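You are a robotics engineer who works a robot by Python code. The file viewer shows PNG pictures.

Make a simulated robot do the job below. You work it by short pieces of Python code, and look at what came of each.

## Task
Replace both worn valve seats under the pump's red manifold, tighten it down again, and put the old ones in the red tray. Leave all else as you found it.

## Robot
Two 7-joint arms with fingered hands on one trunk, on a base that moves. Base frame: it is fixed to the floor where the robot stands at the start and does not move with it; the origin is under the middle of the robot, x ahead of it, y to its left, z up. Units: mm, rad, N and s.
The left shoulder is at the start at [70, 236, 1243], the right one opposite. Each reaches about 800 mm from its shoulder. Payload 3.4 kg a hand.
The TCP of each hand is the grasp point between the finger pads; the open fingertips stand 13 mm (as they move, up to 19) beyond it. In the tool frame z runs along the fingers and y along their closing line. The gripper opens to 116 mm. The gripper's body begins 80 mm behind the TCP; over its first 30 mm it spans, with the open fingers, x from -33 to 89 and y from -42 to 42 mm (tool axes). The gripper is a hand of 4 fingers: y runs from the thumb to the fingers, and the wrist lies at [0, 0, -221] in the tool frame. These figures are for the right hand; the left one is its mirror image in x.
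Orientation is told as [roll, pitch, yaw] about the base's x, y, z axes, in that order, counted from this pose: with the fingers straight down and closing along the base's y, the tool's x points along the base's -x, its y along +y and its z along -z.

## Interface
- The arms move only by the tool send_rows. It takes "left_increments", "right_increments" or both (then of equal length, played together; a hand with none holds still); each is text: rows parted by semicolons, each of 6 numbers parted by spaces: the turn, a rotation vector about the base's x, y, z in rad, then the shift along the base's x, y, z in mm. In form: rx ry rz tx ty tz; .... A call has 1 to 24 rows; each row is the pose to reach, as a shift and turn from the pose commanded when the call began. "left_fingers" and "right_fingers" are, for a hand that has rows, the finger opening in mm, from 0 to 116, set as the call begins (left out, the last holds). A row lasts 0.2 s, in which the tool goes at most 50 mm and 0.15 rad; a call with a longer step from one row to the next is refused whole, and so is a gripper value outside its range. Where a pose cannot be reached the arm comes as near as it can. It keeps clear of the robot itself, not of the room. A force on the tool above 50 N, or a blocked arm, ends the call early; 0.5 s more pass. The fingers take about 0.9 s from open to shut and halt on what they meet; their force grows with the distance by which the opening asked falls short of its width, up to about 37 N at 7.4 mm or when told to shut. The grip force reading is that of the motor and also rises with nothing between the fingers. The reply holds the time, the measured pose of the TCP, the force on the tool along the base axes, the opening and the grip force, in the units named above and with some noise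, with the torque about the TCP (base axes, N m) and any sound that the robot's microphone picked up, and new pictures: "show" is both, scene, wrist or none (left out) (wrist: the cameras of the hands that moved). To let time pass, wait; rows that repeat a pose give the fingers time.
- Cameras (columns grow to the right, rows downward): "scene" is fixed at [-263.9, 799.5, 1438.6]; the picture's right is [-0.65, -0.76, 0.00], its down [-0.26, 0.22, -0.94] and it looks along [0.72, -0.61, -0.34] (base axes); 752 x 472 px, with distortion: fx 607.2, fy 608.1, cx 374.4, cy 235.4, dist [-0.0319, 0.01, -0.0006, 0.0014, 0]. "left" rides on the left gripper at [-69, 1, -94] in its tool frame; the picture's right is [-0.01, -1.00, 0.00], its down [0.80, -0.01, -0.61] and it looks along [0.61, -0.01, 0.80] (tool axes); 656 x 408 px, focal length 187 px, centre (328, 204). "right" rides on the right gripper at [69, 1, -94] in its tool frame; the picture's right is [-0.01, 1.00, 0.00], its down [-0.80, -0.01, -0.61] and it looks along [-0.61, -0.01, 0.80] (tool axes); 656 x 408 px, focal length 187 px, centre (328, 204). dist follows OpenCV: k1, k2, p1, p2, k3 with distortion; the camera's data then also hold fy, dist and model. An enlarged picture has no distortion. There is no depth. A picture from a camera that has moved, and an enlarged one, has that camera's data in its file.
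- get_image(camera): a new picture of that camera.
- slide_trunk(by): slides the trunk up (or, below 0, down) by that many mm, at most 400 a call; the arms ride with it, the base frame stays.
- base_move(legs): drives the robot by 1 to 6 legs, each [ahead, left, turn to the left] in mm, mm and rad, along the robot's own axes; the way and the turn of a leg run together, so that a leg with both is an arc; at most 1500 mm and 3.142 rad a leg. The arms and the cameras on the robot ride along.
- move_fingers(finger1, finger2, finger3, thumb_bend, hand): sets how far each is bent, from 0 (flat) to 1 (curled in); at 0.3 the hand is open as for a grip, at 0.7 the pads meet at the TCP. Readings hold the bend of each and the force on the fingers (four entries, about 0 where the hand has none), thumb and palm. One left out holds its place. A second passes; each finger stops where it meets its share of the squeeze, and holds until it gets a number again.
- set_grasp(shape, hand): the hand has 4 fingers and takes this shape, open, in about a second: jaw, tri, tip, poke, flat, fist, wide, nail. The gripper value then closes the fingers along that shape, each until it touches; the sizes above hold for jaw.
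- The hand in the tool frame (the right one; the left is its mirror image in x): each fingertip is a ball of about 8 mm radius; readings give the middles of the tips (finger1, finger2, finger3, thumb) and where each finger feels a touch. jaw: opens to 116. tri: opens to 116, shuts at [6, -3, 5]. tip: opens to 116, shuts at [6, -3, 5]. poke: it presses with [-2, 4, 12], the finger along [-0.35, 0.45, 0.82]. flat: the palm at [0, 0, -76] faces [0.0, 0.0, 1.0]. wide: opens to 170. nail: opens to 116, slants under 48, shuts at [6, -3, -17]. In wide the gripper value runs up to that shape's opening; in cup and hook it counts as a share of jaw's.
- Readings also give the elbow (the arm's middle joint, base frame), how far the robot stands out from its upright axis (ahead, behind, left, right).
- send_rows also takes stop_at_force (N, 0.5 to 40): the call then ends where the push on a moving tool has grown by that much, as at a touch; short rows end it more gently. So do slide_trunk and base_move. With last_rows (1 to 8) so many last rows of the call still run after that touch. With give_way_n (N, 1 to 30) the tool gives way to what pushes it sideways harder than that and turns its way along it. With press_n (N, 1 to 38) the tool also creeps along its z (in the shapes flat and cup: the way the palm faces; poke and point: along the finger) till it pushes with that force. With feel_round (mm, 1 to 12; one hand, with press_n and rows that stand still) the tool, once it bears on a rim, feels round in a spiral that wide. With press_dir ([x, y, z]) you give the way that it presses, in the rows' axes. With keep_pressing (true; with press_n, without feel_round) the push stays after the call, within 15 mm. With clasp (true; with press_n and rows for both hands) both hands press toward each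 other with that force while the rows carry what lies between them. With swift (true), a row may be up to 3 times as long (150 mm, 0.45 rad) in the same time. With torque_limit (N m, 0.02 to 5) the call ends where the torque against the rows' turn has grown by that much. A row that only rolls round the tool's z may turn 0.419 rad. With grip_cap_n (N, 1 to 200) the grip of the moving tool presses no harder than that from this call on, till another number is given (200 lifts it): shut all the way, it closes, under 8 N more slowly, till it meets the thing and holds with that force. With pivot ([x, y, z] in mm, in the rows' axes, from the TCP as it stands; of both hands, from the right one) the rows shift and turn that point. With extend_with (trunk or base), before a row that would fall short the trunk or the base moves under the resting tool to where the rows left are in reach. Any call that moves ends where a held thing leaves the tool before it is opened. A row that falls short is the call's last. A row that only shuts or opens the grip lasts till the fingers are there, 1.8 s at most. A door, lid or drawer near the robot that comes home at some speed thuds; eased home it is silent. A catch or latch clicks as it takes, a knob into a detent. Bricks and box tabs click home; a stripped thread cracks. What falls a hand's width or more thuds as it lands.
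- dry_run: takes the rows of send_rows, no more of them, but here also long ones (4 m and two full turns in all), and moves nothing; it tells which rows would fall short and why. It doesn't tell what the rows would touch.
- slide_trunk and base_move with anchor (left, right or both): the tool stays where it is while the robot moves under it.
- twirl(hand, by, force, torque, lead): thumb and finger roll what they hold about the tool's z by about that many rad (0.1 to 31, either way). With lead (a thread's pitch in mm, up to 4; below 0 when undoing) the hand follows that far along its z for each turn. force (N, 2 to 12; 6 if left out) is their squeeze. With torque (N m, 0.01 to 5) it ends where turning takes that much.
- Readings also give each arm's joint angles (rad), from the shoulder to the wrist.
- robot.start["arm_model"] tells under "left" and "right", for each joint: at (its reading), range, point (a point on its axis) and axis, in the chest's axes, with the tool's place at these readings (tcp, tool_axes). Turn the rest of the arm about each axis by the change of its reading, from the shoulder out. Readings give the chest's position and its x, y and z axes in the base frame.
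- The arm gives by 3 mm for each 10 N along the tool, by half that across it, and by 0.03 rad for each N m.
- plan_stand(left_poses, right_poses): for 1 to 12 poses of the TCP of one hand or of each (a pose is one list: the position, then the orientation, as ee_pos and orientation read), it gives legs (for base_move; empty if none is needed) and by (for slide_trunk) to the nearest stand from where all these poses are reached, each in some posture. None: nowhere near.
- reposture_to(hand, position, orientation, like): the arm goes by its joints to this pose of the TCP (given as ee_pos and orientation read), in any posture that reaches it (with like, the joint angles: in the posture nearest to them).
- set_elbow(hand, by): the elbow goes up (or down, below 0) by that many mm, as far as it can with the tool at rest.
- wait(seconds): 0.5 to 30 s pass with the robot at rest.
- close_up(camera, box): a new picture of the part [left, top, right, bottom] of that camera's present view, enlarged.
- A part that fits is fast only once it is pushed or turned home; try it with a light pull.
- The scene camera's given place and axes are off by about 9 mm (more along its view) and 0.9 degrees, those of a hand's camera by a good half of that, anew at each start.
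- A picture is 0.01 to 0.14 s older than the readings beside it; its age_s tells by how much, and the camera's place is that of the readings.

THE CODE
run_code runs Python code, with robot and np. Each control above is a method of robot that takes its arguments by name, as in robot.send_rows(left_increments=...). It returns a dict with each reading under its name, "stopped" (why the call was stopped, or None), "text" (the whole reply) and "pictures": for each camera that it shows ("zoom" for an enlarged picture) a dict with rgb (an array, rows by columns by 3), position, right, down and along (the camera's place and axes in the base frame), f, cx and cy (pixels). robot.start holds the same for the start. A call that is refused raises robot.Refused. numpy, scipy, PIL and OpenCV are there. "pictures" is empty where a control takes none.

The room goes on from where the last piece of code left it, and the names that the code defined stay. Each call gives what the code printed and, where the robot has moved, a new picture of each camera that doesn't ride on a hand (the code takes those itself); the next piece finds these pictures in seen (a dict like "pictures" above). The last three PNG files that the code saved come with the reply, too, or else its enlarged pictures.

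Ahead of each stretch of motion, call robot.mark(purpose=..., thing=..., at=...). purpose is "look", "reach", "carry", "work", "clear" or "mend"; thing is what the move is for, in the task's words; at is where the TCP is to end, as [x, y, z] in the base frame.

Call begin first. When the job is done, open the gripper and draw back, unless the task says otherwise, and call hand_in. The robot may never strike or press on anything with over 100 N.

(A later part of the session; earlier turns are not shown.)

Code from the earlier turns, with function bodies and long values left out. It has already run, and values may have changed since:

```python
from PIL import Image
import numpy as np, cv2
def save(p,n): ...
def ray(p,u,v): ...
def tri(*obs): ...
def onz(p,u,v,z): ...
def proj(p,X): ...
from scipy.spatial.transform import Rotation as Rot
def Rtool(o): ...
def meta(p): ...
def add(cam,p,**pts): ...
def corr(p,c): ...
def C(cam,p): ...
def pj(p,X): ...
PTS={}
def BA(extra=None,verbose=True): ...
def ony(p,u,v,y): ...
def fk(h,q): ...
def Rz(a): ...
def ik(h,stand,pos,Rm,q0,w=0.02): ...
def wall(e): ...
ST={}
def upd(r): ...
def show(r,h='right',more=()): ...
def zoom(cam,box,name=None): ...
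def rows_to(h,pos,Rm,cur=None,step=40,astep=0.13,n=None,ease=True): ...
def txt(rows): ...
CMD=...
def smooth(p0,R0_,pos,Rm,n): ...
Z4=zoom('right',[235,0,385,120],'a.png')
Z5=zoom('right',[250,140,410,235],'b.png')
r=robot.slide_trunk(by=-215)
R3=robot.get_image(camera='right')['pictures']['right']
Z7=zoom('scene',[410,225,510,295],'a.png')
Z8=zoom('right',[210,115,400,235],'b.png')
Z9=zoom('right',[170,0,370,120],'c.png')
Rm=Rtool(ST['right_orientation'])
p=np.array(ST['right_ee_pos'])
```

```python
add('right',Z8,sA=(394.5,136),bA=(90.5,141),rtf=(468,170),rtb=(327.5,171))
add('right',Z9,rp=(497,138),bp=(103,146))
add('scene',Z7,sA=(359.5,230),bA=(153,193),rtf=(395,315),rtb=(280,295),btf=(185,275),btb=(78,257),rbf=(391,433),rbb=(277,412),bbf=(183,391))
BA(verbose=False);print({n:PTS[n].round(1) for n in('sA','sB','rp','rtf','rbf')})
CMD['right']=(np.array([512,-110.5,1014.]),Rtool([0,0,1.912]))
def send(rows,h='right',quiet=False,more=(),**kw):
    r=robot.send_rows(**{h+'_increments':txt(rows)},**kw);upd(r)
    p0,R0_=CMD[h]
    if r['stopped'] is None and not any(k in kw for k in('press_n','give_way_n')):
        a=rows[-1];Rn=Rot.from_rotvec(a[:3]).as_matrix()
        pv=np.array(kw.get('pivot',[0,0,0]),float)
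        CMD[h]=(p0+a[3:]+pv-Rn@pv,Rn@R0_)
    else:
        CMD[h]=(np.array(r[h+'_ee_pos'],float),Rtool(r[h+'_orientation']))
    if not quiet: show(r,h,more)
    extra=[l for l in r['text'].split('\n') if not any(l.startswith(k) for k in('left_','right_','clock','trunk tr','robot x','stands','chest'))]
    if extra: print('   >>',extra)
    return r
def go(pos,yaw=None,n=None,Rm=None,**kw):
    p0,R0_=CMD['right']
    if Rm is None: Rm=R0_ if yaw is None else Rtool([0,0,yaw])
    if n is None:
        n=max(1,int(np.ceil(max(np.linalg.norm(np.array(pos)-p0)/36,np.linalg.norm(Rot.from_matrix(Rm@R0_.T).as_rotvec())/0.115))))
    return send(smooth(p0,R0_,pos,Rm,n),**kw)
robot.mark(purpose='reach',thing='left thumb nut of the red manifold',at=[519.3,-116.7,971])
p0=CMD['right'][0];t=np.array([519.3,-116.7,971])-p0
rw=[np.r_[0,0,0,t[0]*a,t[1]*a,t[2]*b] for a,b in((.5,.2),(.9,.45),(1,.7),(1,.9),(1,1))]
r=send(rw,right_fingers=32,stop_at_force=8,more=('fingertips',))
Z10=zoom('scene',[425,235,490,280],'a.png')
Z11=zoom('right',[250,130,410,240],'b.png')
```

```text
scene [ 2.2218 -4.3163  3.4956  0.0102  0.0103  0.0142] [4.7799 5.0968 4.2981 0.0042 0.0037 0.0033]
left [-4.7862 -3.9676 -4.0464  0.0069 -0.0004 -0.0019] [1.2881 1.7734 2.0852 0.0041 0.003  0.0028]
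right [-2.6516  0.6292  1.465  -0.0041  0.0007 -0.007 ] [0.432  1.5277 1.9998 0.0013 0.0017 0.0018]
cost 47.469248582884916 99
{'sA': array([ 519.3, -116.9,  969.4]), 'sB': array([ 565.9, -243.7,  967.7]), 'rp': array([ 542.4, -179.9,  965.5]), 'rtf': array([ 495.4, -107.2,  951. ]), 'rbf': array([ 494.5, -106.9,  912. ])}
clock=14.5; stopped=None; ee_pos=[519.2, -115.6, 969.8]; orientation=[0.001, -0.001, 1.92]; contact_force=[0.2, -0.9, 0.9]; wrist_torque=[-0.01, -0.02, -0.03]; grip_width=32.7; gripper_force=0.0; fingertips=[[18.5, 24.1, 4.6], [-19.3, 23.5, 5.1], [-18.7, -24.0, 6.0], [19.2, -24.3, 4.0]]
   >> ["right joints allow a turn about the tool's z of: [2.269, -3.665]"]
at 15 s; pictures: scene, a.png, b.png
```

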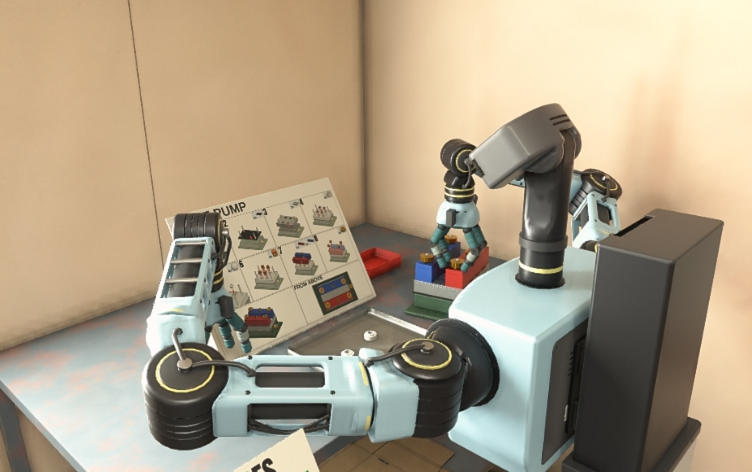

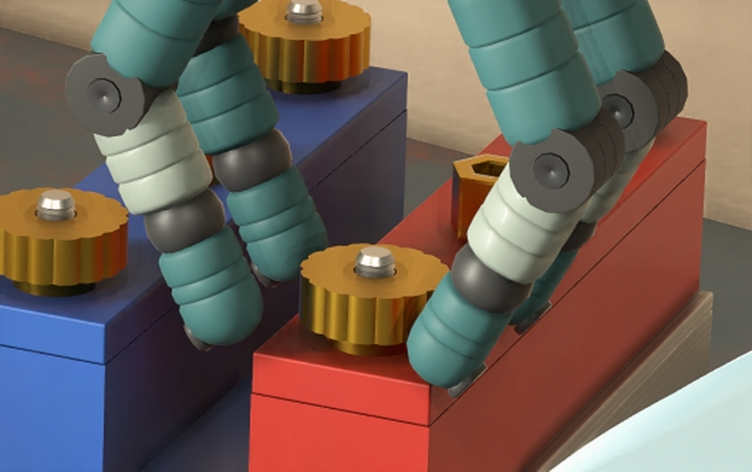

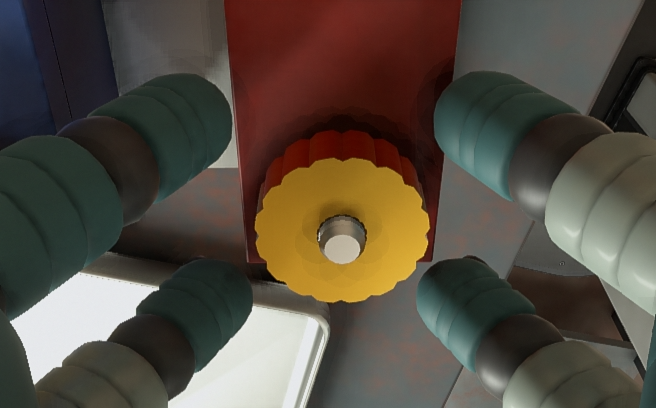

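```python
robot.mark(purpose='work',thing='left thumb nut of the red manifold',at=[518,-117.2,972])
d=np.r_[0,0,0,-1.3,-0.5,1.0]
r=send([d]*4,right_fingers=0,grip_cap_n=25,more=('fingertips','finger forces','bend'))
print(r['text'])
Z12=zoom('scene',[425,235,490,280],'a.png')
Z13=zoom('right',[250,130,410,240],'b.png')
```

```text
clock=16.0; stopped=None; ee_pos=[517.3, -117.5, 970.1]; orientation=[0.001, -0.001, 1.92]; contact_force=[0.1, -0.1, 1.1]; wrist_torque=[-0.02, 0.02, -0.01]; grip_width=2.4; gripper_force=5.0; fingertips=[[19.2, 8.9, 4.8], [-18.9, 10.4, 5.5], [-18.8, -14.0, 5.1], [19.0, -9.8, 5.2]]; finger forces=[1.3, 1.1, 0.8, 0.1, 1.4, 0.1]; bend=[0.7, 0.68, 0.65, 0.7]
   >> ["right joints allow a turn about the tool's z of: [2.269, -3.665]"]
clock: 16.0
left_ee_pos: [567.5, 426.9, 925.8]
left_orientation: [0.002, -0.002, 0.4]
left_contact_force: [-0.4, 0.5, 0.3]
left_mean force: [0.19, -0.07, 0.09]
left_wrist_torque: [0.02, -0.02, -0.03]
left_grip_width: 115.9
left_gripper_force: 0.0
left_shape: jaw
left_bend: [0.3, 0.3, 0.3, 0.3]
left_finger forces: [0.0, 0.1, 0.1, 0.1, 0.1, 0.0]
left_fingertips: [[-19.3, 66.7, 5.3], [18.8, 66.2, 5.3], [19.1, -65.7, 4.8], [-18.6, -66.2, 5.2]]
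left_joint angles: [1.684, 1.045, -1.346, 1.738, -1.461, 1.878, -0.543]
left_elbow: [315.8, 573.9, 1051.4]
right_ee_pos: [517.3, -117.5, 970.1]
right_orientation: [0.001, -0.001, 1.92]
right_contact_force: [0.1, -0.1, 1.1]
right_mean force: [0.04, 0.16, 0.22]
right_wrist_torque: [-0.02, 0.02, -0.01]
right_grip_width: 2.4
right_gripper_force: 5.0
right_shape: tip
right_bend: [0.7, 0.68, 0.65, 0.7]
right_finger forces: [1.3, 1.1, 0.8, 0.1, 1.4, 0.1]
right_fingertips: [[19.2, 8.9, 4.8], [-18.9, 10.4, 5.5], [-18.8, -14.0, 5.1], [19.0, -9.8, 5.2]]
right_touch: [[11.7, 4.7, 4.7], [-12.5, 6.7, 5.5], [-12.9, -9.6, 5.0], [11.2, -7.8, 5.2]]
right_joint angles: [2.096, 1.152, -1.593, 2.086, -1.148, 1.855, 0.733]
right_elbow: [356.3, -359.3, 1095.2]
right joints allow a turn about the tool's z of: [2.269, -3.665]
trunk travel left (down, up): [-535.0, 405.0]
robot x, y, heading: [130.0, 93.9, 0.085]
stands out: [562.0, 263.0, 528.0, 539.0]
chest position: [127.2, 95.8, 1028.1]
chest axes: [[0.9961, 0.0878, -0.0023], [-0.0878, 0.9961, 0.0], [0.0023, 0.0002, 1.0]]
at 16 s; pictures: scene, a.png, b.png
```

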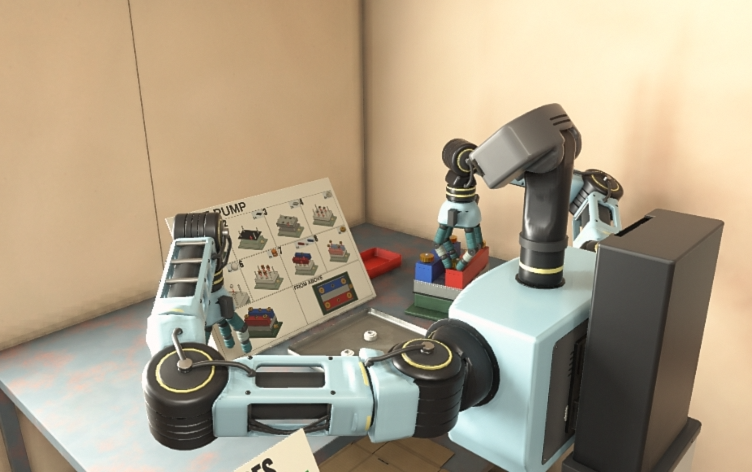

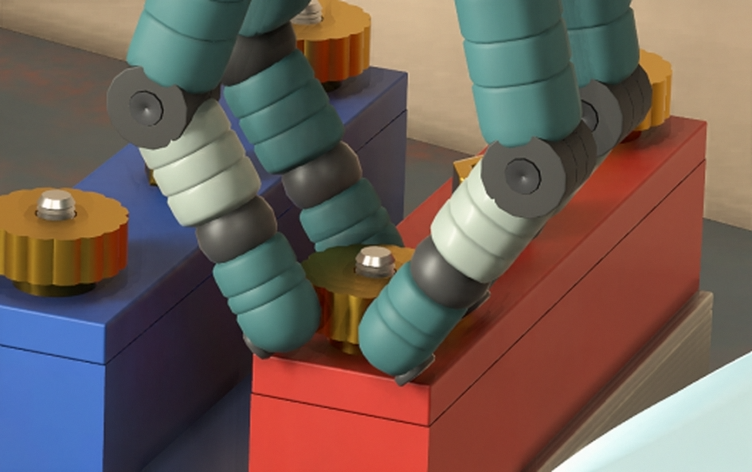

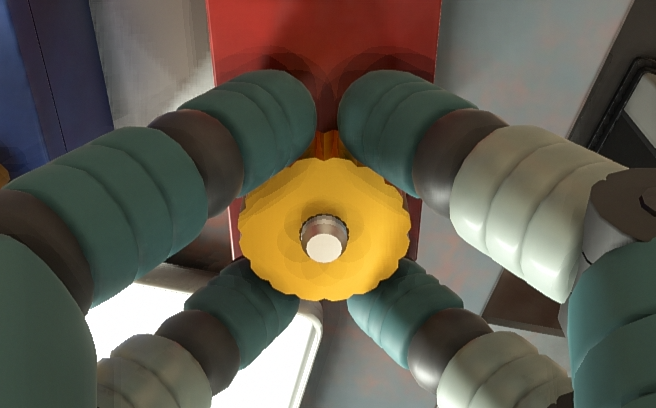

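```python
r=robot.move_fingers(finger1=0.76,finger2=0.76,finger3=0.76,thumb_bend=0.76,hand='right')
show(r,'right',('fingertips','finger forces','bend','touch'))
Z12=zoom('scene',[425,235,490,280],'a.png')
Z14=zoom('right',[250,130,410,240],'b.png')
```

```text
clock=17.0; stopped=None; ee_pos=[519.1, -116.7, 970.1]; orientation=[0.001, -0.001, 1.92]; contact_force=[0.9, 1.8, 0.9]; wrist_torque=[0.01, -0.03, 0.04]; grip_width=0.1; gripper_force=9.3; fingertips=[[18.8, 7.9, 4.6], [-18.7, 7.9, 4.7], [-18.9, -10.7, 4.4], [19.5, -3.8, 3.0]]; finger forces=[0.0, 5.9, 3.2, 0.0, 9.0, 0.0]; bend=[0.7, 0.7, 0.69, 0.74]; touch=[None, [-12.9, 6.8, 4.4], [-12.7, -8.2, 3.1], [15.8, -0.7, 2.8]]
at 17 s; pictures: scene, a.png, b.png
```

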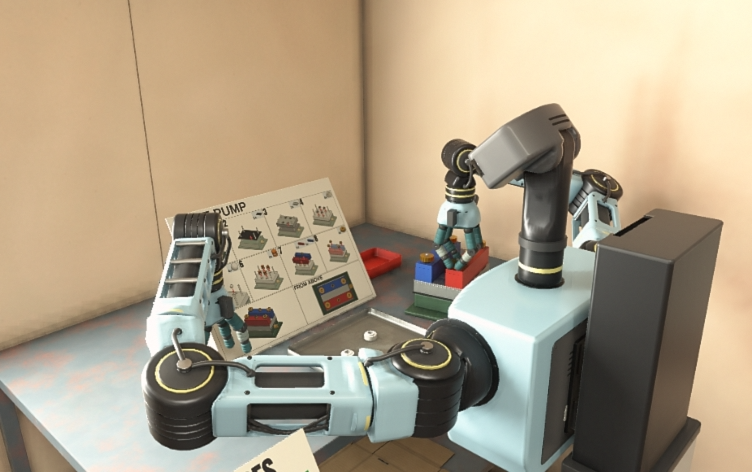

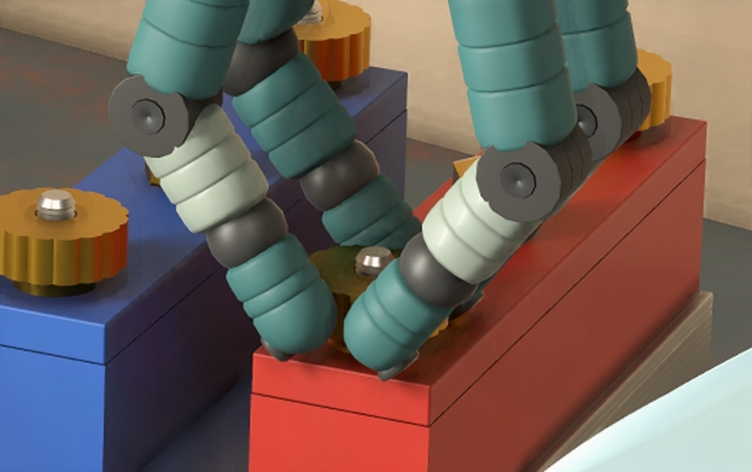

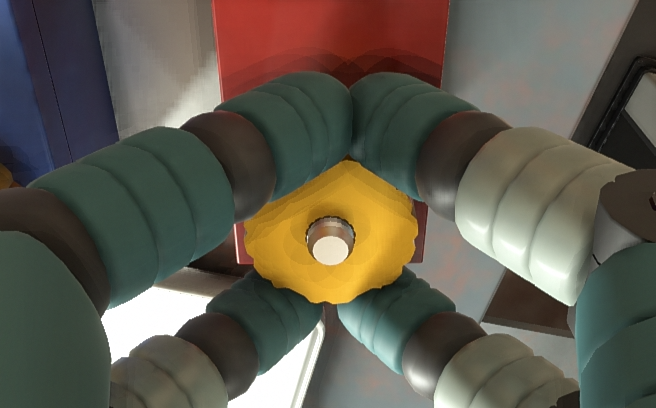

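```python
rw=[np.r_[0,0,a,0,0,0] for a in (0.06,0.15,0.27,0.4,0.52)]
r=send(rw,more=('fingertips','finger forces','touch'))
Z15s=zoom('scene',[425,235,490,280],'a.png')
Z15=zoom('right',[250,130,410,240],'b.png')
```

```text
clock=18.5; stopped=None; ee_pos=[518.2, -116.8, 969.6]; orientation=[0.006, -0.003, 2.434]; contact_force=[2.7, 3.5, -0.2]; wrist_torque=[0.06, 0.0, 0.0]; grip_width=0.1; gripper_force=9.8; fingertips=[[18.8, 7.9, 4.6], [-18.7, 8.2, 2.5], [-18.9, -11.3, 4.3], [20.6, -4.7, 1.9]]; finger forces=[0.0, 6.5, 2.6, 0.0, 10.7, 0.0]; touch=[None, [-12.5, 5.7, 3.2], [-12.5, -7.9, 3.9], [14.9, -2.1, 2.9]]
   >> ["right joints allow a turn about the tool's z of: [2.793, -3.142]"]
at 18 s; pictures: scene, a.png, b.png
```

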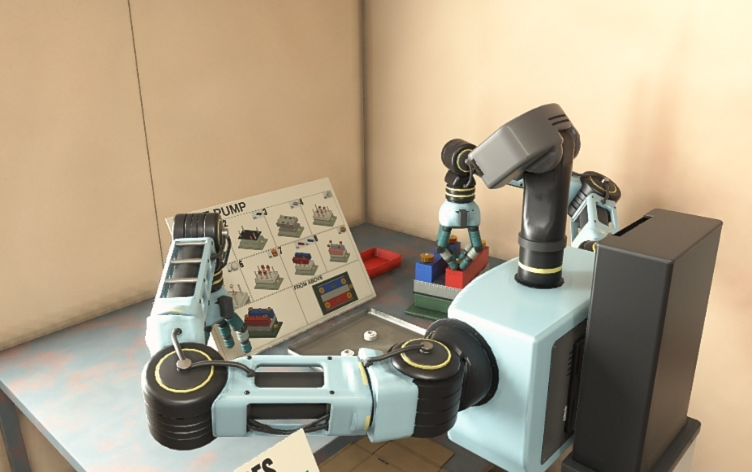

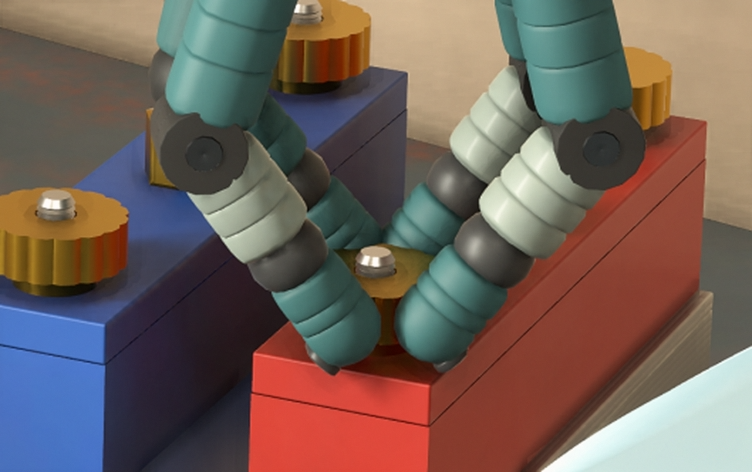

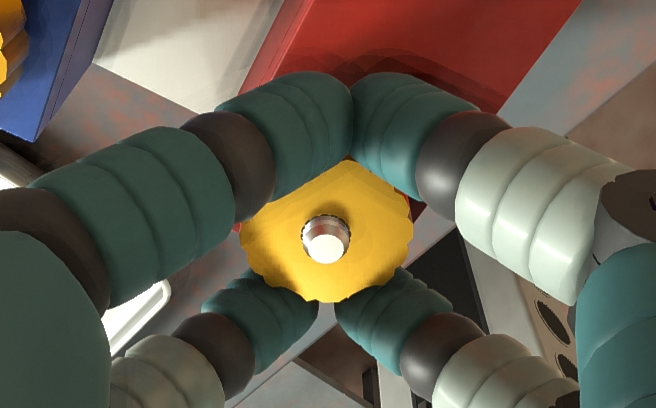

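```python
def crop(z,c,w=110,k=3):
    return cv2.resize(cv2.getRectSubPix(z['rgb'],(2*w,2*w),c),None,fx=k,fy=k,interpolation=cv2.INTER_CUBIC)
Image.fromarray(np.hstack([crop(Z14,(330,235),100),crop(Z15,(326,234),100)])).save('a.png')
```

```text
at 18 s; pictures: a.png
```

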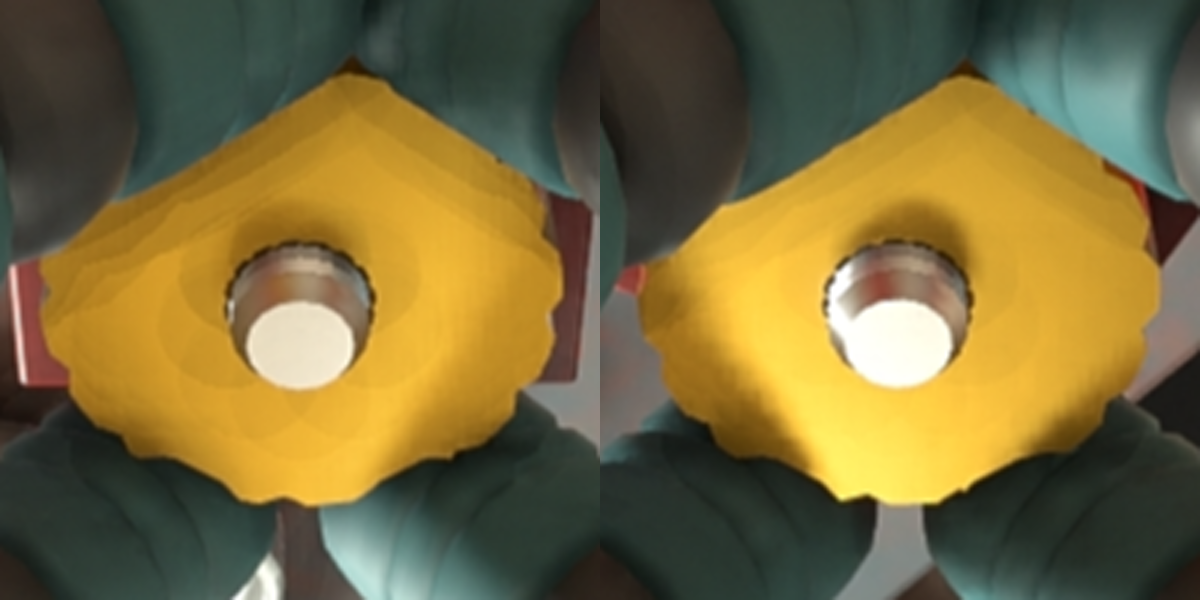

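```python
def turnrows(a,dz=0,mx=0.40):
    n=int(np.ceil(abs(a)/mx))+1
    w=np.ones(n);w[0]=w[-1]=0.55
    if n<3: w=np.ones(n)
    s=np.cumsum(w)/w.sum()
    return [np.r_[0,0,a*k,0,0,dz*k] for k in s]
rw=turnrows(3.0,0.7)
print(robot.dry_run(right_increments=txt(rw))['text'])
r=send(rw,more=('fingertips','finger forces','touch','joint angles'))
Z16s=zoom('scene',[425,235,490,280],'a.png')
Z16=zoom('right',[250,130,410,240],'b.png')
```

```text
every row is in reach
right fingertips at the last pose, as now bent (base frame): [[511.0, -98.0, 968.0], [537.0, -127.0, 969.0], [522.0, -139.0, 968.0], [502.0, -105.0, 970.0]]
clock=20.7; stopped=None; ee_pos=[519.3, -116.1, 971.1]; orientation=[-0.004, -0.004, -0.847]; contact_force=[1.7, 3.2, -2.5]; wrist_torque=[0.02, -0.03, -0.02]; grip_width=0.1; gripper_force=9.3; fingertips=[[18.8, 9.2, 5.3], [-19.1, 8.8, 3.6], [-19.6, -9.1, 2.8], [18.3, -0.4, -0.1]]; finger forces=[4.7, 6.0, 1.6, 0.0, 6.2, 0.0]; touch=[[14.2, 5.8, 4.4], [-13.0, 7.1, 4.1], [-12.9, -6.3, 3.1], [15.1, -1.5, 1.0]]; joint angles=[1.881, 1.14, -1.353, 2.087, -1.196, 1.932, -2.747]
   >> ["right joints allow a turn about the tool's z of: [5.76, -0.175]"]
at 21 s; pictures: scene, a.png, b.png
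```

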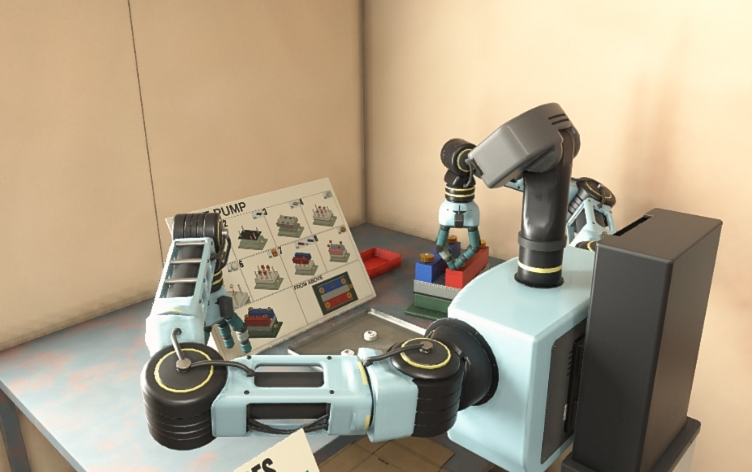

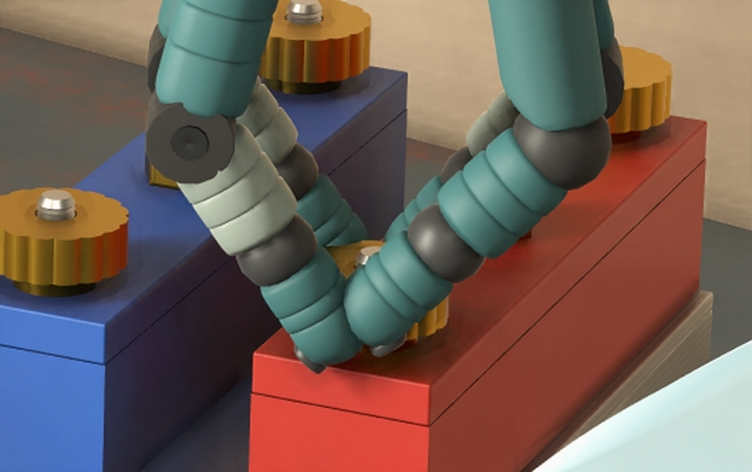

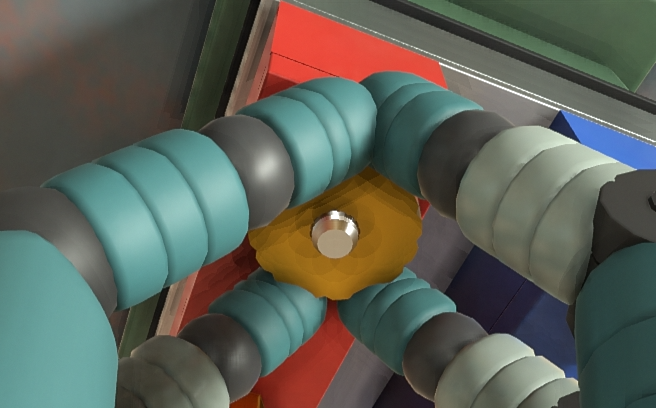

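```python
def with0(rows,d=(0,0,0)):
    out=[np.r_[0,0,0,0,0,0.]]+[a.copy() for a in rows]
    for a in out: a[3:]+=d
    return out
r=send(with0(turnrows(-5.6,0),(0.4,0.6,1.0)),right_fingers=22,more=('joint angles','fingertips'))
Z17s=zoom('scene',[425,235,490,280],'a.png')
Z17=zoom('right',[250,130,410,240],'b.png');print(CMD['right'][0])
```

```text
clock=24.5; stopped=None; ee_pos=[516.9, -116.9, 972.7]; orientation=[-0.003, 0.002, -0.165]; contact_force=[-0.1, 0.0, -0.5]; wrist_torque=[-0.01, -0.02, 0.02]; grip_width=23.8; gripper_force=0.0; joint angles=[2.257, 1.134, -1.768, 2.082, -1.108, 1.805, 2.798]; fingertips=[[19.2, 19.3, 5.0], [-19.1, 19.9, 3.6], [-19.2, -18.9, 4.8], [18.8, -18.7, 4.5]]
   >> ["right joints allow a turn about the tool's z of: [0.175, -5.76]"]
[ 518.4 -116.6  973.7]
at 25 s; pictures: scene, a.png, b.png
```

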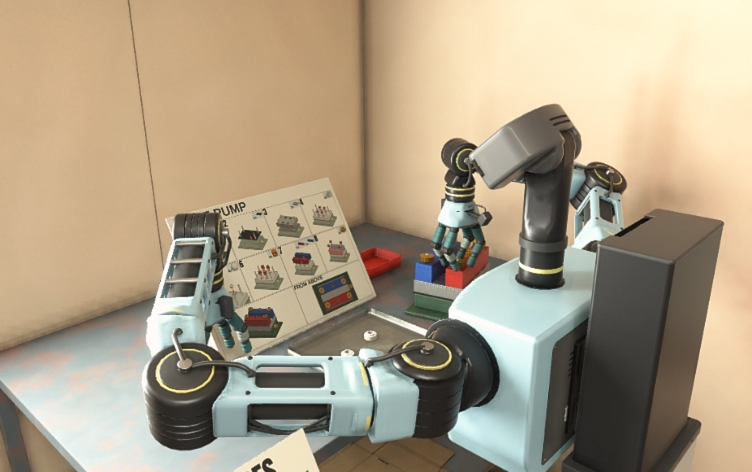

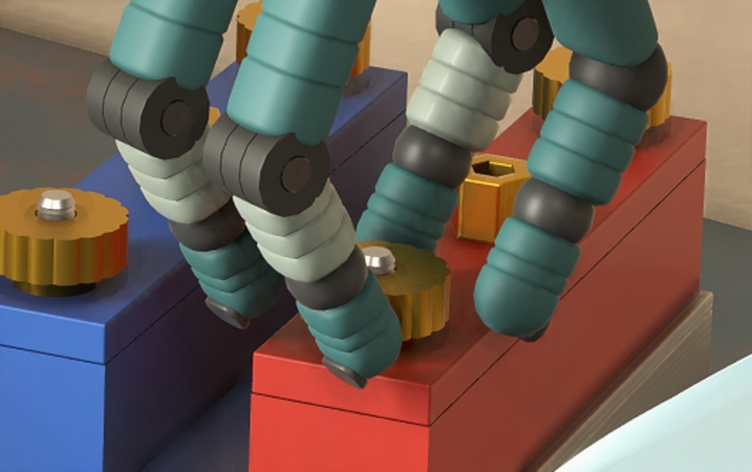

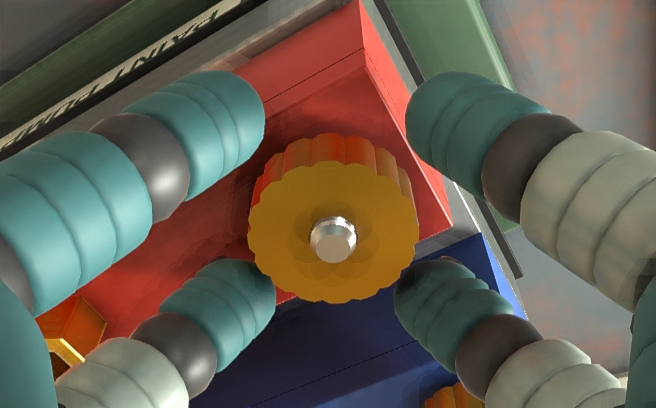

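```python
def undo_stroke(lead=1.35,pull=0.8,a=5.6):
    rw=with0(turnrows(a,lead+pull));rw+= [rw[-1]]
    r=send(rw,right_fingers=0,more=('mean force','finger forces','fingertips'));return r
r=undo_stroke()
Z18s=zoom('scene',[425,235,490,280],'a.png')
Z18=zoom('right',[250,130,410,240],'b.png');print(CMD['right'][0])
```

```text
clock=29.3; stopped=None; ee_pos=[520.9, -115.1, 974.1]; orientation=[0.001, 0.0, -0.843]; contact_force=[10.2, 3.7, -1.3]; wrist_torque=[-0.02, -0.08, -0.02]; grip_width=0.9; gripper_force=24.8; mean force=None; finger forces=[29.4, 36.4, 0.0, 0.0, 0.1, 0.0]; fingertips=[[18.8, 6.5, 3.6], [-18.3, -0.7, -0.1], [-19.1, -5.4, 3.3], [21.0, -0.9, 0.6]]
   >> ["right joints allow a turn about the tool's z of: [5.76, -0.175]"]
[ 518.4  -116.6   975.85]
at 29 s; pictures: scene, a.png, b.png
```

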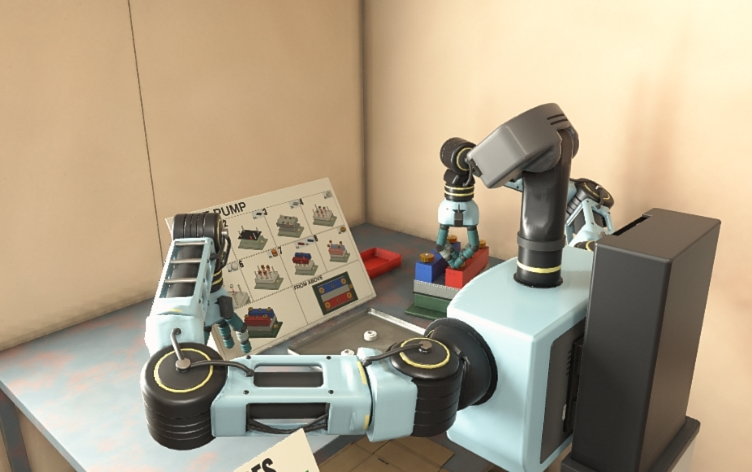

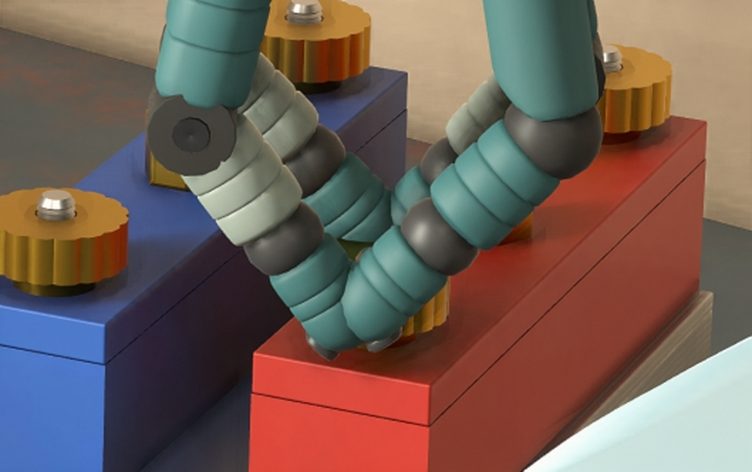

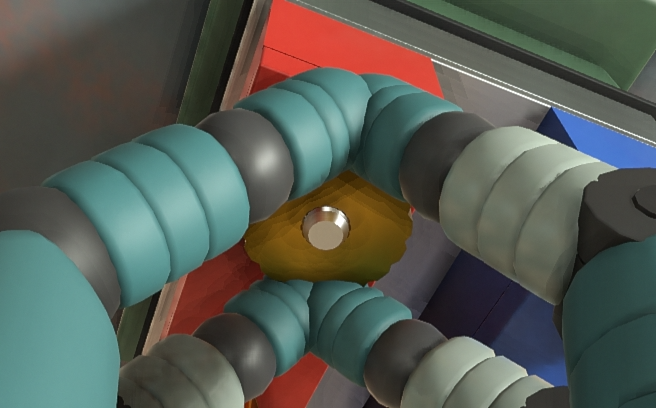

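```python
r=send(with0(turnrows(-5.6,-0.8)),right_fingers=22,more=('joint angles',))
Z19s=zoom('scene',[425,235,490,280],'a.png')
Z19=zoom('right',[250,130,410,240],'b.png');print(CMD['right'][0])
```

```text
clock=34.8; stopped=None; ee_pos=[517.1, -116.7, 974.6]; orientation=[-0.004, 0.001, -0.165]; contact_force=[-0.6, 0.9, 0.7]; wrist_torque=[0.03, -0.01, 0.03]; grip_width=21.0; gripper_force=0.0; joint angles=[2.229, 1.136, -1.73, 2.077, -1.115, 1.82, 2.798]
   >> ["right joints allow a turn about the tool's z of: [0.175, -5.76]"]
[ 518.4  -116.6   975.05]
at 35 s; pictures: scene, a.png, b.png
```

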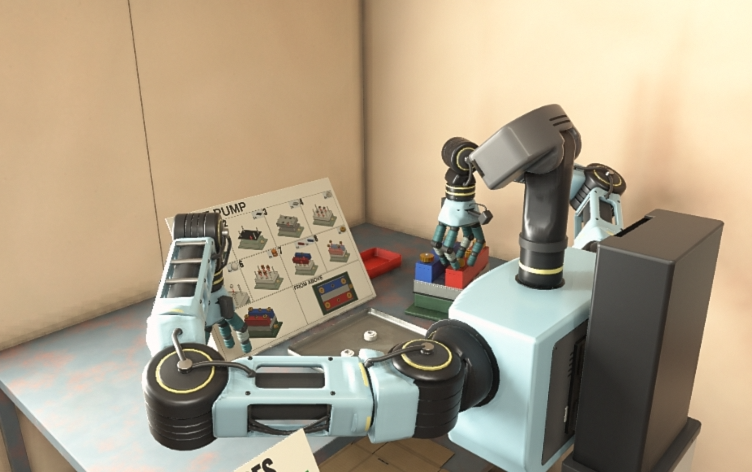

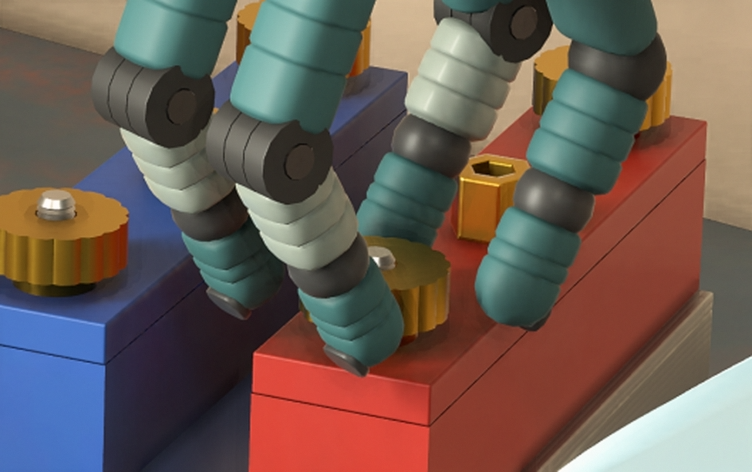

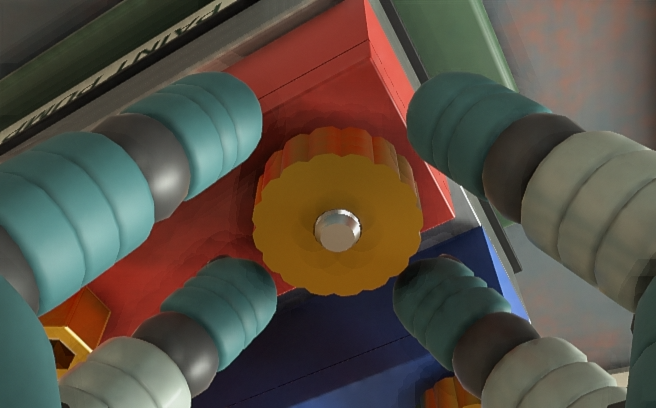

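```python
ims=[Z10,Z17s,Z19s]
out=np.hstack([cv2.resize(z['rgb'][225:365,350:470],None,fx=3.3,fy=3.3,interpolation=cv2.INTER_CUBIC) for z in ims]);Image.fromarray(out).save('a.png')
for z in ims:
    a=z['rgb'].astype(float)
    col=a[:,432:438].mean(1);g=col[:,1]/(col[:,0]+1)
    idx=np.where(g[230:360]>0.5)[0]+230;print(idx.min(),idx.max(),z['f'])
```

```text
245 359 6362.7
230 346 6362.7
230 350 6362.7
at 35 s; pictures: a.png
```

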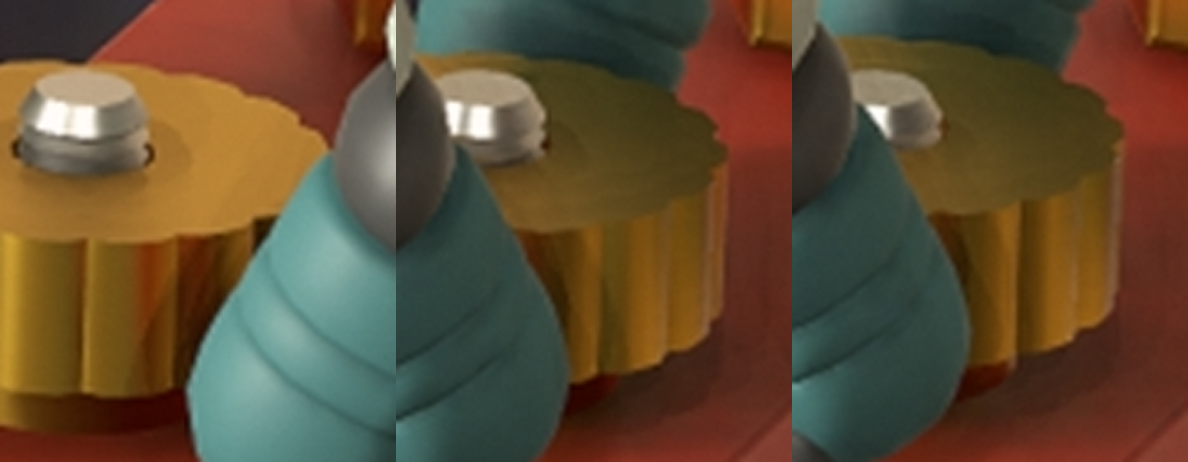

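```python
LEAD=1.25*5.6/(2*np.pi)
def undo_stroke(dz0=0,pull=1.0,a=5.6,cap=7,d=(0,0)):
    rw=with0(turnrows(a,1.25*a/6.283+pull),(d[0],d[1],dz0))
    return send(rw,right_fingers=0,grip_cap_n=cap,more=('finger forces','fingertips'))
def swing(a=-5.6,dz=-1.0,w=22):
    return send(with0(turnrows(a,dz)),right_fingers=w,quiet=True)
r=undo_stroke(dz0=-1.3)
Z20s=zoom('scene',[425,235,490,280],'a.png')
Z20=zoom('right',[250,130,410,240],'b.png');print(CMD['right'][0])
```

```text
clock=38.6; stopped=None; ee_pos=[518.3, -116.4, 974.1]; orientation=[0.002, 0.001, -0.842]; contact_force=[3.1, -0.2, -1.5]; wrist_torque=[-0.03, -0.05, 0.0]; grip_width=0.1; gripper_force=7.1; finger forces=[5.7, 9.6, 6.7, 0.0, 7.7, 0.1]; fingertips=[[18.7, 9.1, 4.2], [-19.2, 5.3, 3.8], [-19.3, -5.7, 4.1], [19.0, -4.0, 2.8]]
   >> ["right joints allow a turn about the tool's z of: [5.76, -0.175]"]
[ 518.4        -116.6         975.86411746]
at 39 s; pictures: scene, a.png, b.png
```

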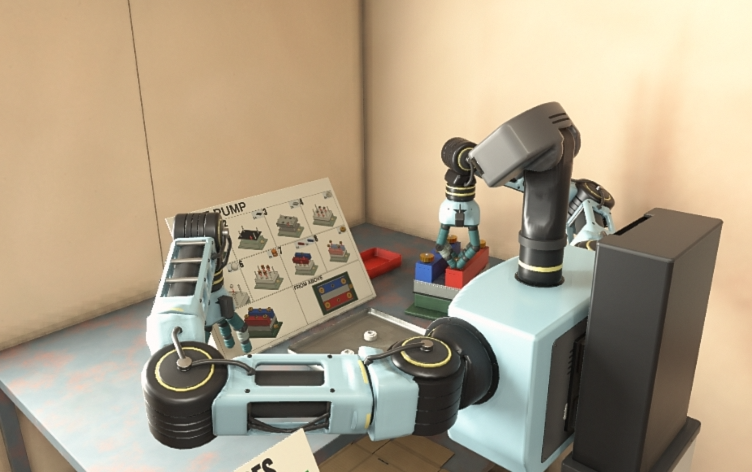

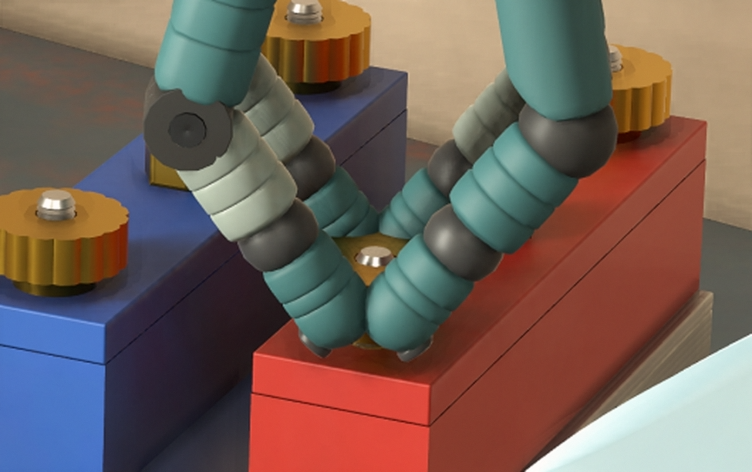

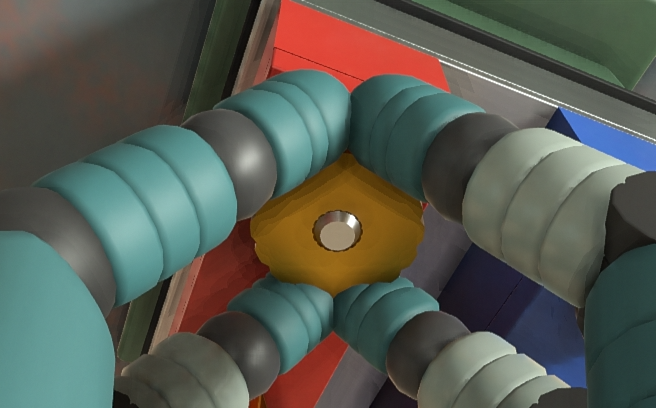

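```python
def undo_stroke(dz0=0,pull=1.8,a=5.6,cap=7,d=(0,0)):
    rw=with0(turnrows(a,1.25*a/6.283),(d[0],d[1],dz0))
    e=rw[-1].copy();e[5]+=pull;rw[-1]=e;rw.append(e)
    r=send(rw,right_fingers=0,grip_cap_n=cap,quiet=True)
    print(round(r['clock']),r['stopped'],'z',round(CMD['right'][0][2],1),r['right_ee_pos'],'F',r['right_contact_force'],r.get('right_mean force'),'T',r['right_wrist_torque'][2],r['right_finger forces'])
    return r
_send=send
def send(rows,h='right',quiet=False,more=(),**kw):
    r=robot.send_rows(**{h+'_increments':txt(rows)},**kw);upd(r)
    p0,R0_=CMD[h]
    if r['stopped'] is None and not any(k in kw for k in('press_n','give_way_n')):
        a=rows[-1];Rn=Rot.from_rotvec(a[:3]).as_matrix()
        pv=np.array(kw.get('pivot',[0,0,0]),float)
        CMD[h]=(p0+a[3:]+pv-Rn@pv,Rn@R0_)
    else:
        CMD[h]=(np.array(r[h+'_ee_pos'],float),Rtool(r[h+'_orientation']))
    if not quiet: show(r,h,more)
    extra=[l for l in r['text'].split('\n') if not any(l.startswith(k) for k in('left_','right_','clock','trunk tr','robot x','stands','chest','right joints allow'))]
    if extra: print('   >>',extra)
    return r
pics=[];back=-1.0
for i in range(3):
    swing(dz=back);back=-1.8
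    pics.append(zoom('scene',[440,245,475,275])['rgb'][:,150:600])
    r=undo_stroke()
    if r['stopped'] or r['right_contact_force'][2]>-1.5: break
Image.fromarray(np.hstack(pics)).save('c.png')
Z21s=zoom('scene',[425,235,490,280],'a.png')
Z21=zoom('right',[250,130,410,240],'b.png')
```

```text
47 None z 977.8 [519.5, -116.8, 975.3] F [1.2, 0.8, -5.2] None T -0.02 [9.9, 5.8, 7.2, 0.0, 0.1, 0.1]
56 None z 978.9 [518.5, -116.0, 975.2] F [-1.4, 3.3, -4.2] None T -0.02 [6.8, 5.2, 6.3, 0.0, 7.5, 0.0]
66 None z 980.0 [516.8, -116.2, 979.9] F [1.1, 3.6, -2.1] None T 0.02 [10.0, 7.8, 7.4, 0.0, 6.0, 0.0]
at 66 s; pictures: scene, c.png, a.png, b.png
```

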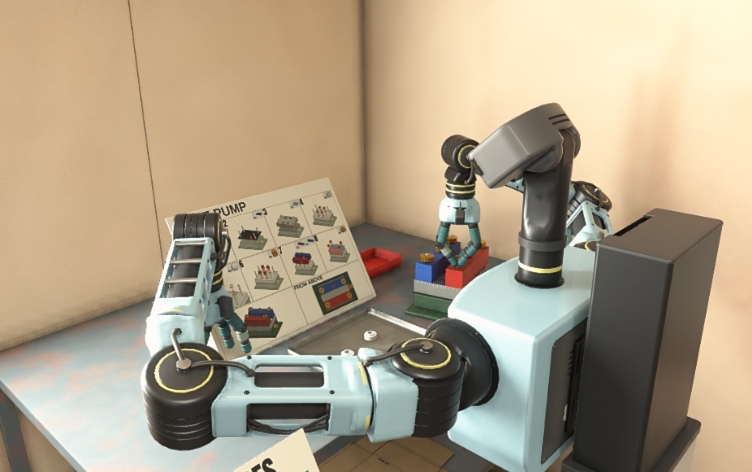

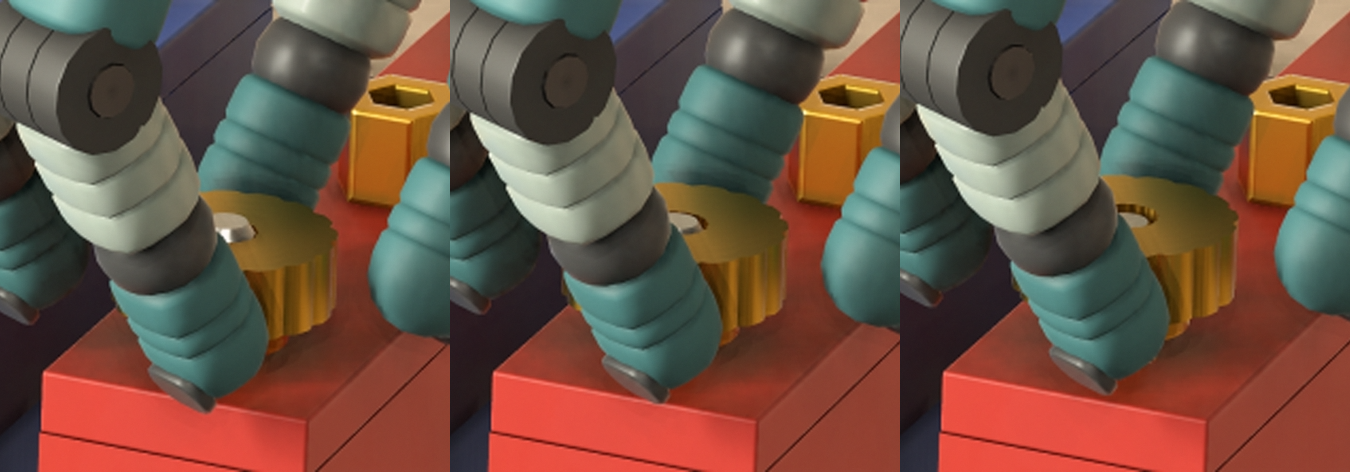

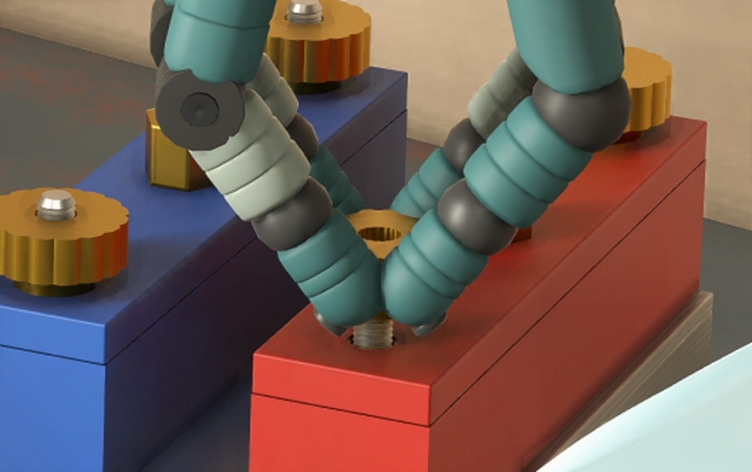

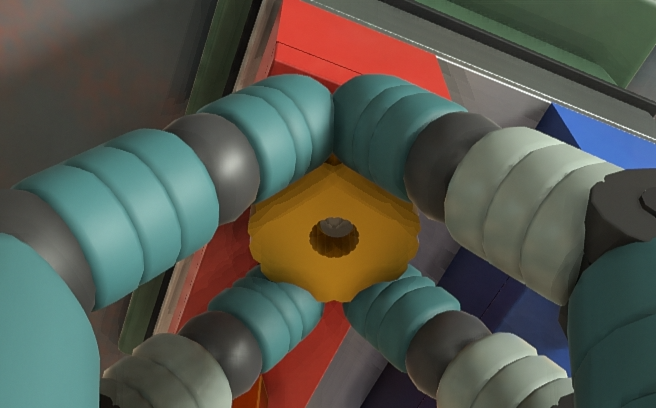

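```python
def fillet(W,rad=30,m=12):
    W=[np.array(w,float) for w in W];P=[W[0]]
    for i in range(1,len(W)-1):
        a,b,c=W[i-1],W[i],W[i+1];ri=rad[i-1] if isinstance(rad,(list,tuple)) else rad
        la,lc=np.linalg.norm(b-a),np.linalg.norm(c-b)
        ra=min(ri,la*(0.5 if i>1 else 0.9));rc=min(ri,lc*(0.5 if i<len(W)-2 else 0.9))
        s=b+(a-b)/la*ra;e=b+(c-b)/lc*rc
        for t in np.linspace(0,1,m): P.append((1-t)**2*s+2*t*(1-t)*b+t*t*e)
    P.append(W[-1]);return np.array(P)
def path(W,dyaw=0,rad=30,v=42,v0=8,v1=8,acc=12,rot=(0,1),rv=None,amax=0.36):
    p0=CMD['right'][0];P=fillet([p0]+list(W),rad)
    L=np.r_[0,np.cumsum(np.linalg.norm(np.diff(P,axis=0),axis=1))]
    if rv is None: rv=np.array([0,0,dyaw])
    else: amax=0.14
    A=np.linalg.norm(rv)
    for n in range(1,60):
        k=np.arange(n);w=np.minimum(np.minimum(v0+acc*k,v1+acc*k[::-1]),v)
        if w.sum()<L[-1]: continue
        s=np.cumsum(w)/w.sum()
        u=np.clip(((k+1)/n-rot[0])/(rot[1]-rot[0]),0,1);u=0.6*u+0.4*(3*u**2-2*u**3)
        if A*np.max(np.diff(np.r_[0,u]))<=amax: break
    return [np.r_[rv*ui,[np.interp(si*L[-1],L,P[:,j]) for j in range(3)]-p0] for si,ui in zip(s,u)]
robot.mark(purpose='carry',thing='left thumb nut, to the steel tray',at=[520,30,860])
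rw=path([[518.6,-116.1,1018],[520,30,1018],[520,30,872]],dyaw=-3.1,rad=[18,70],v0=4,acc=8,rot=(0.25,0.95))
print(len(rw));print(robot.dry_run(right_increments=txt(rw))['text'])
print(np.array(rw).round(1))
```

```text
15
every row is in reach
right fingertips at the last pose, as now bent (base frame): [[529.0, 12.0, 867.0], [500.0, 36.0, 867.0], [514.0, 50.0, 867.0], [538.0, 21.0, 868.0]]
[[   0.     0.    -0.     0.     0.     2.8]
 [   0.     0.    -0.     0.1    0.1   11. ]
 [   0.     0.    -0.     0.1    0.7   24.8]
 [   0.     0.    -0.     0.3   13.4   37.5]
 [   0.     0.    -0.3    0.6   38.3   38. ]
 [   0.     0.    -0.5    0.8   67.3   38. ]
 [   0.     0.    -0.9    1.1   96.2   36.2]
 [   0.     0.    -1.2    1.4  122.8   25.6]
 [   0.     0.    -1.6    1.5  140.4    3.1]
 [   0.     0.    -1.9    1.6  146.3  -25.2]
 [   0.     0.    -2.2    1.6  146.6  -52.8]
 [   0.     0.    -2.6    1.6  146.6  -74.9]
 [   0.     0.    -2.8    1.6  146.6  -91.4]
 [   0.     0.    -3.1    1.6  146.6 -102.5]
 [   0.     0.    -3.1    1.6  146.6 -108. ]]
at 66 s; pictures: scene
```

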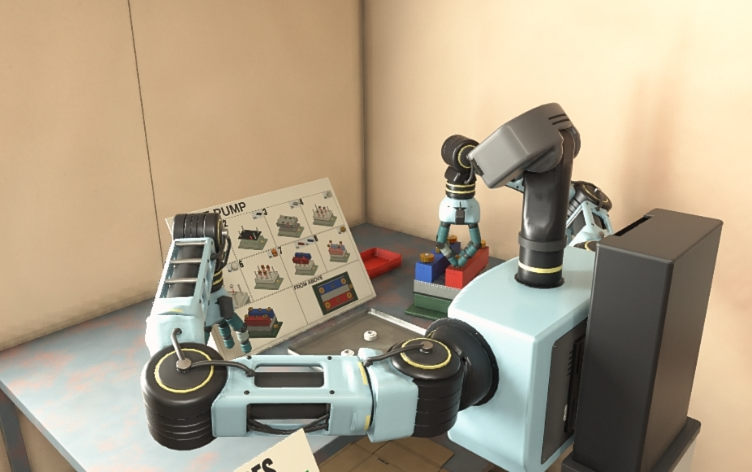

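```python
r=send([np.r_[0,0,0,0.15,0.5,z] for z in (4,9,14)],stop_at_force=9,more=('finger forces',))
if r['stopped'] is None and abs(r['right_contact_force'][2])<3:
    Z22=zoom('right',[250,130,410,240],'b.png');Z22s=zoom('scene',[425,225,490,270],'a.png')
    rw=path([[518.6,-116.1,1016],[520,30,1016],[520,30,872]],dyaw=-3.1,rad=[18,70],v0=8,acc=10,rot=(0.15,0.95))
    r=send(rw,more=('finger forces','joint angles'))
    R4=robot.get_image(camera='right')['pictures']['right'];save(R4,'c.png')
```

```text
clock=66.7; stopped=None; ee_pos=[518.2, -116.6, 991.7]; orientation=[0.0, 0.002, -0.843]; contact_force=[-0.5, -0.7, -0.5]; wrist_torque=[0.01, 0.03, 0.03]; grip_width=4.2; gripper_force=7.1; finger forces=[9.2, 6.7, 8.9, 0.1, 6.6, 0.0]
Traceback (most recent call last):
  File "code34", line 5, in <module>
    r=send(rw,more=('finger forces','joint angles'))
  File "code32", line 9, in send
    r=robot.send_rows(**{h+'_increments':txt(rows)},**kw);upd(r)
Refused: row 3 steps farther than a row can; nothing moved
at 67 s; pictures: scene, b.png, a.png
```

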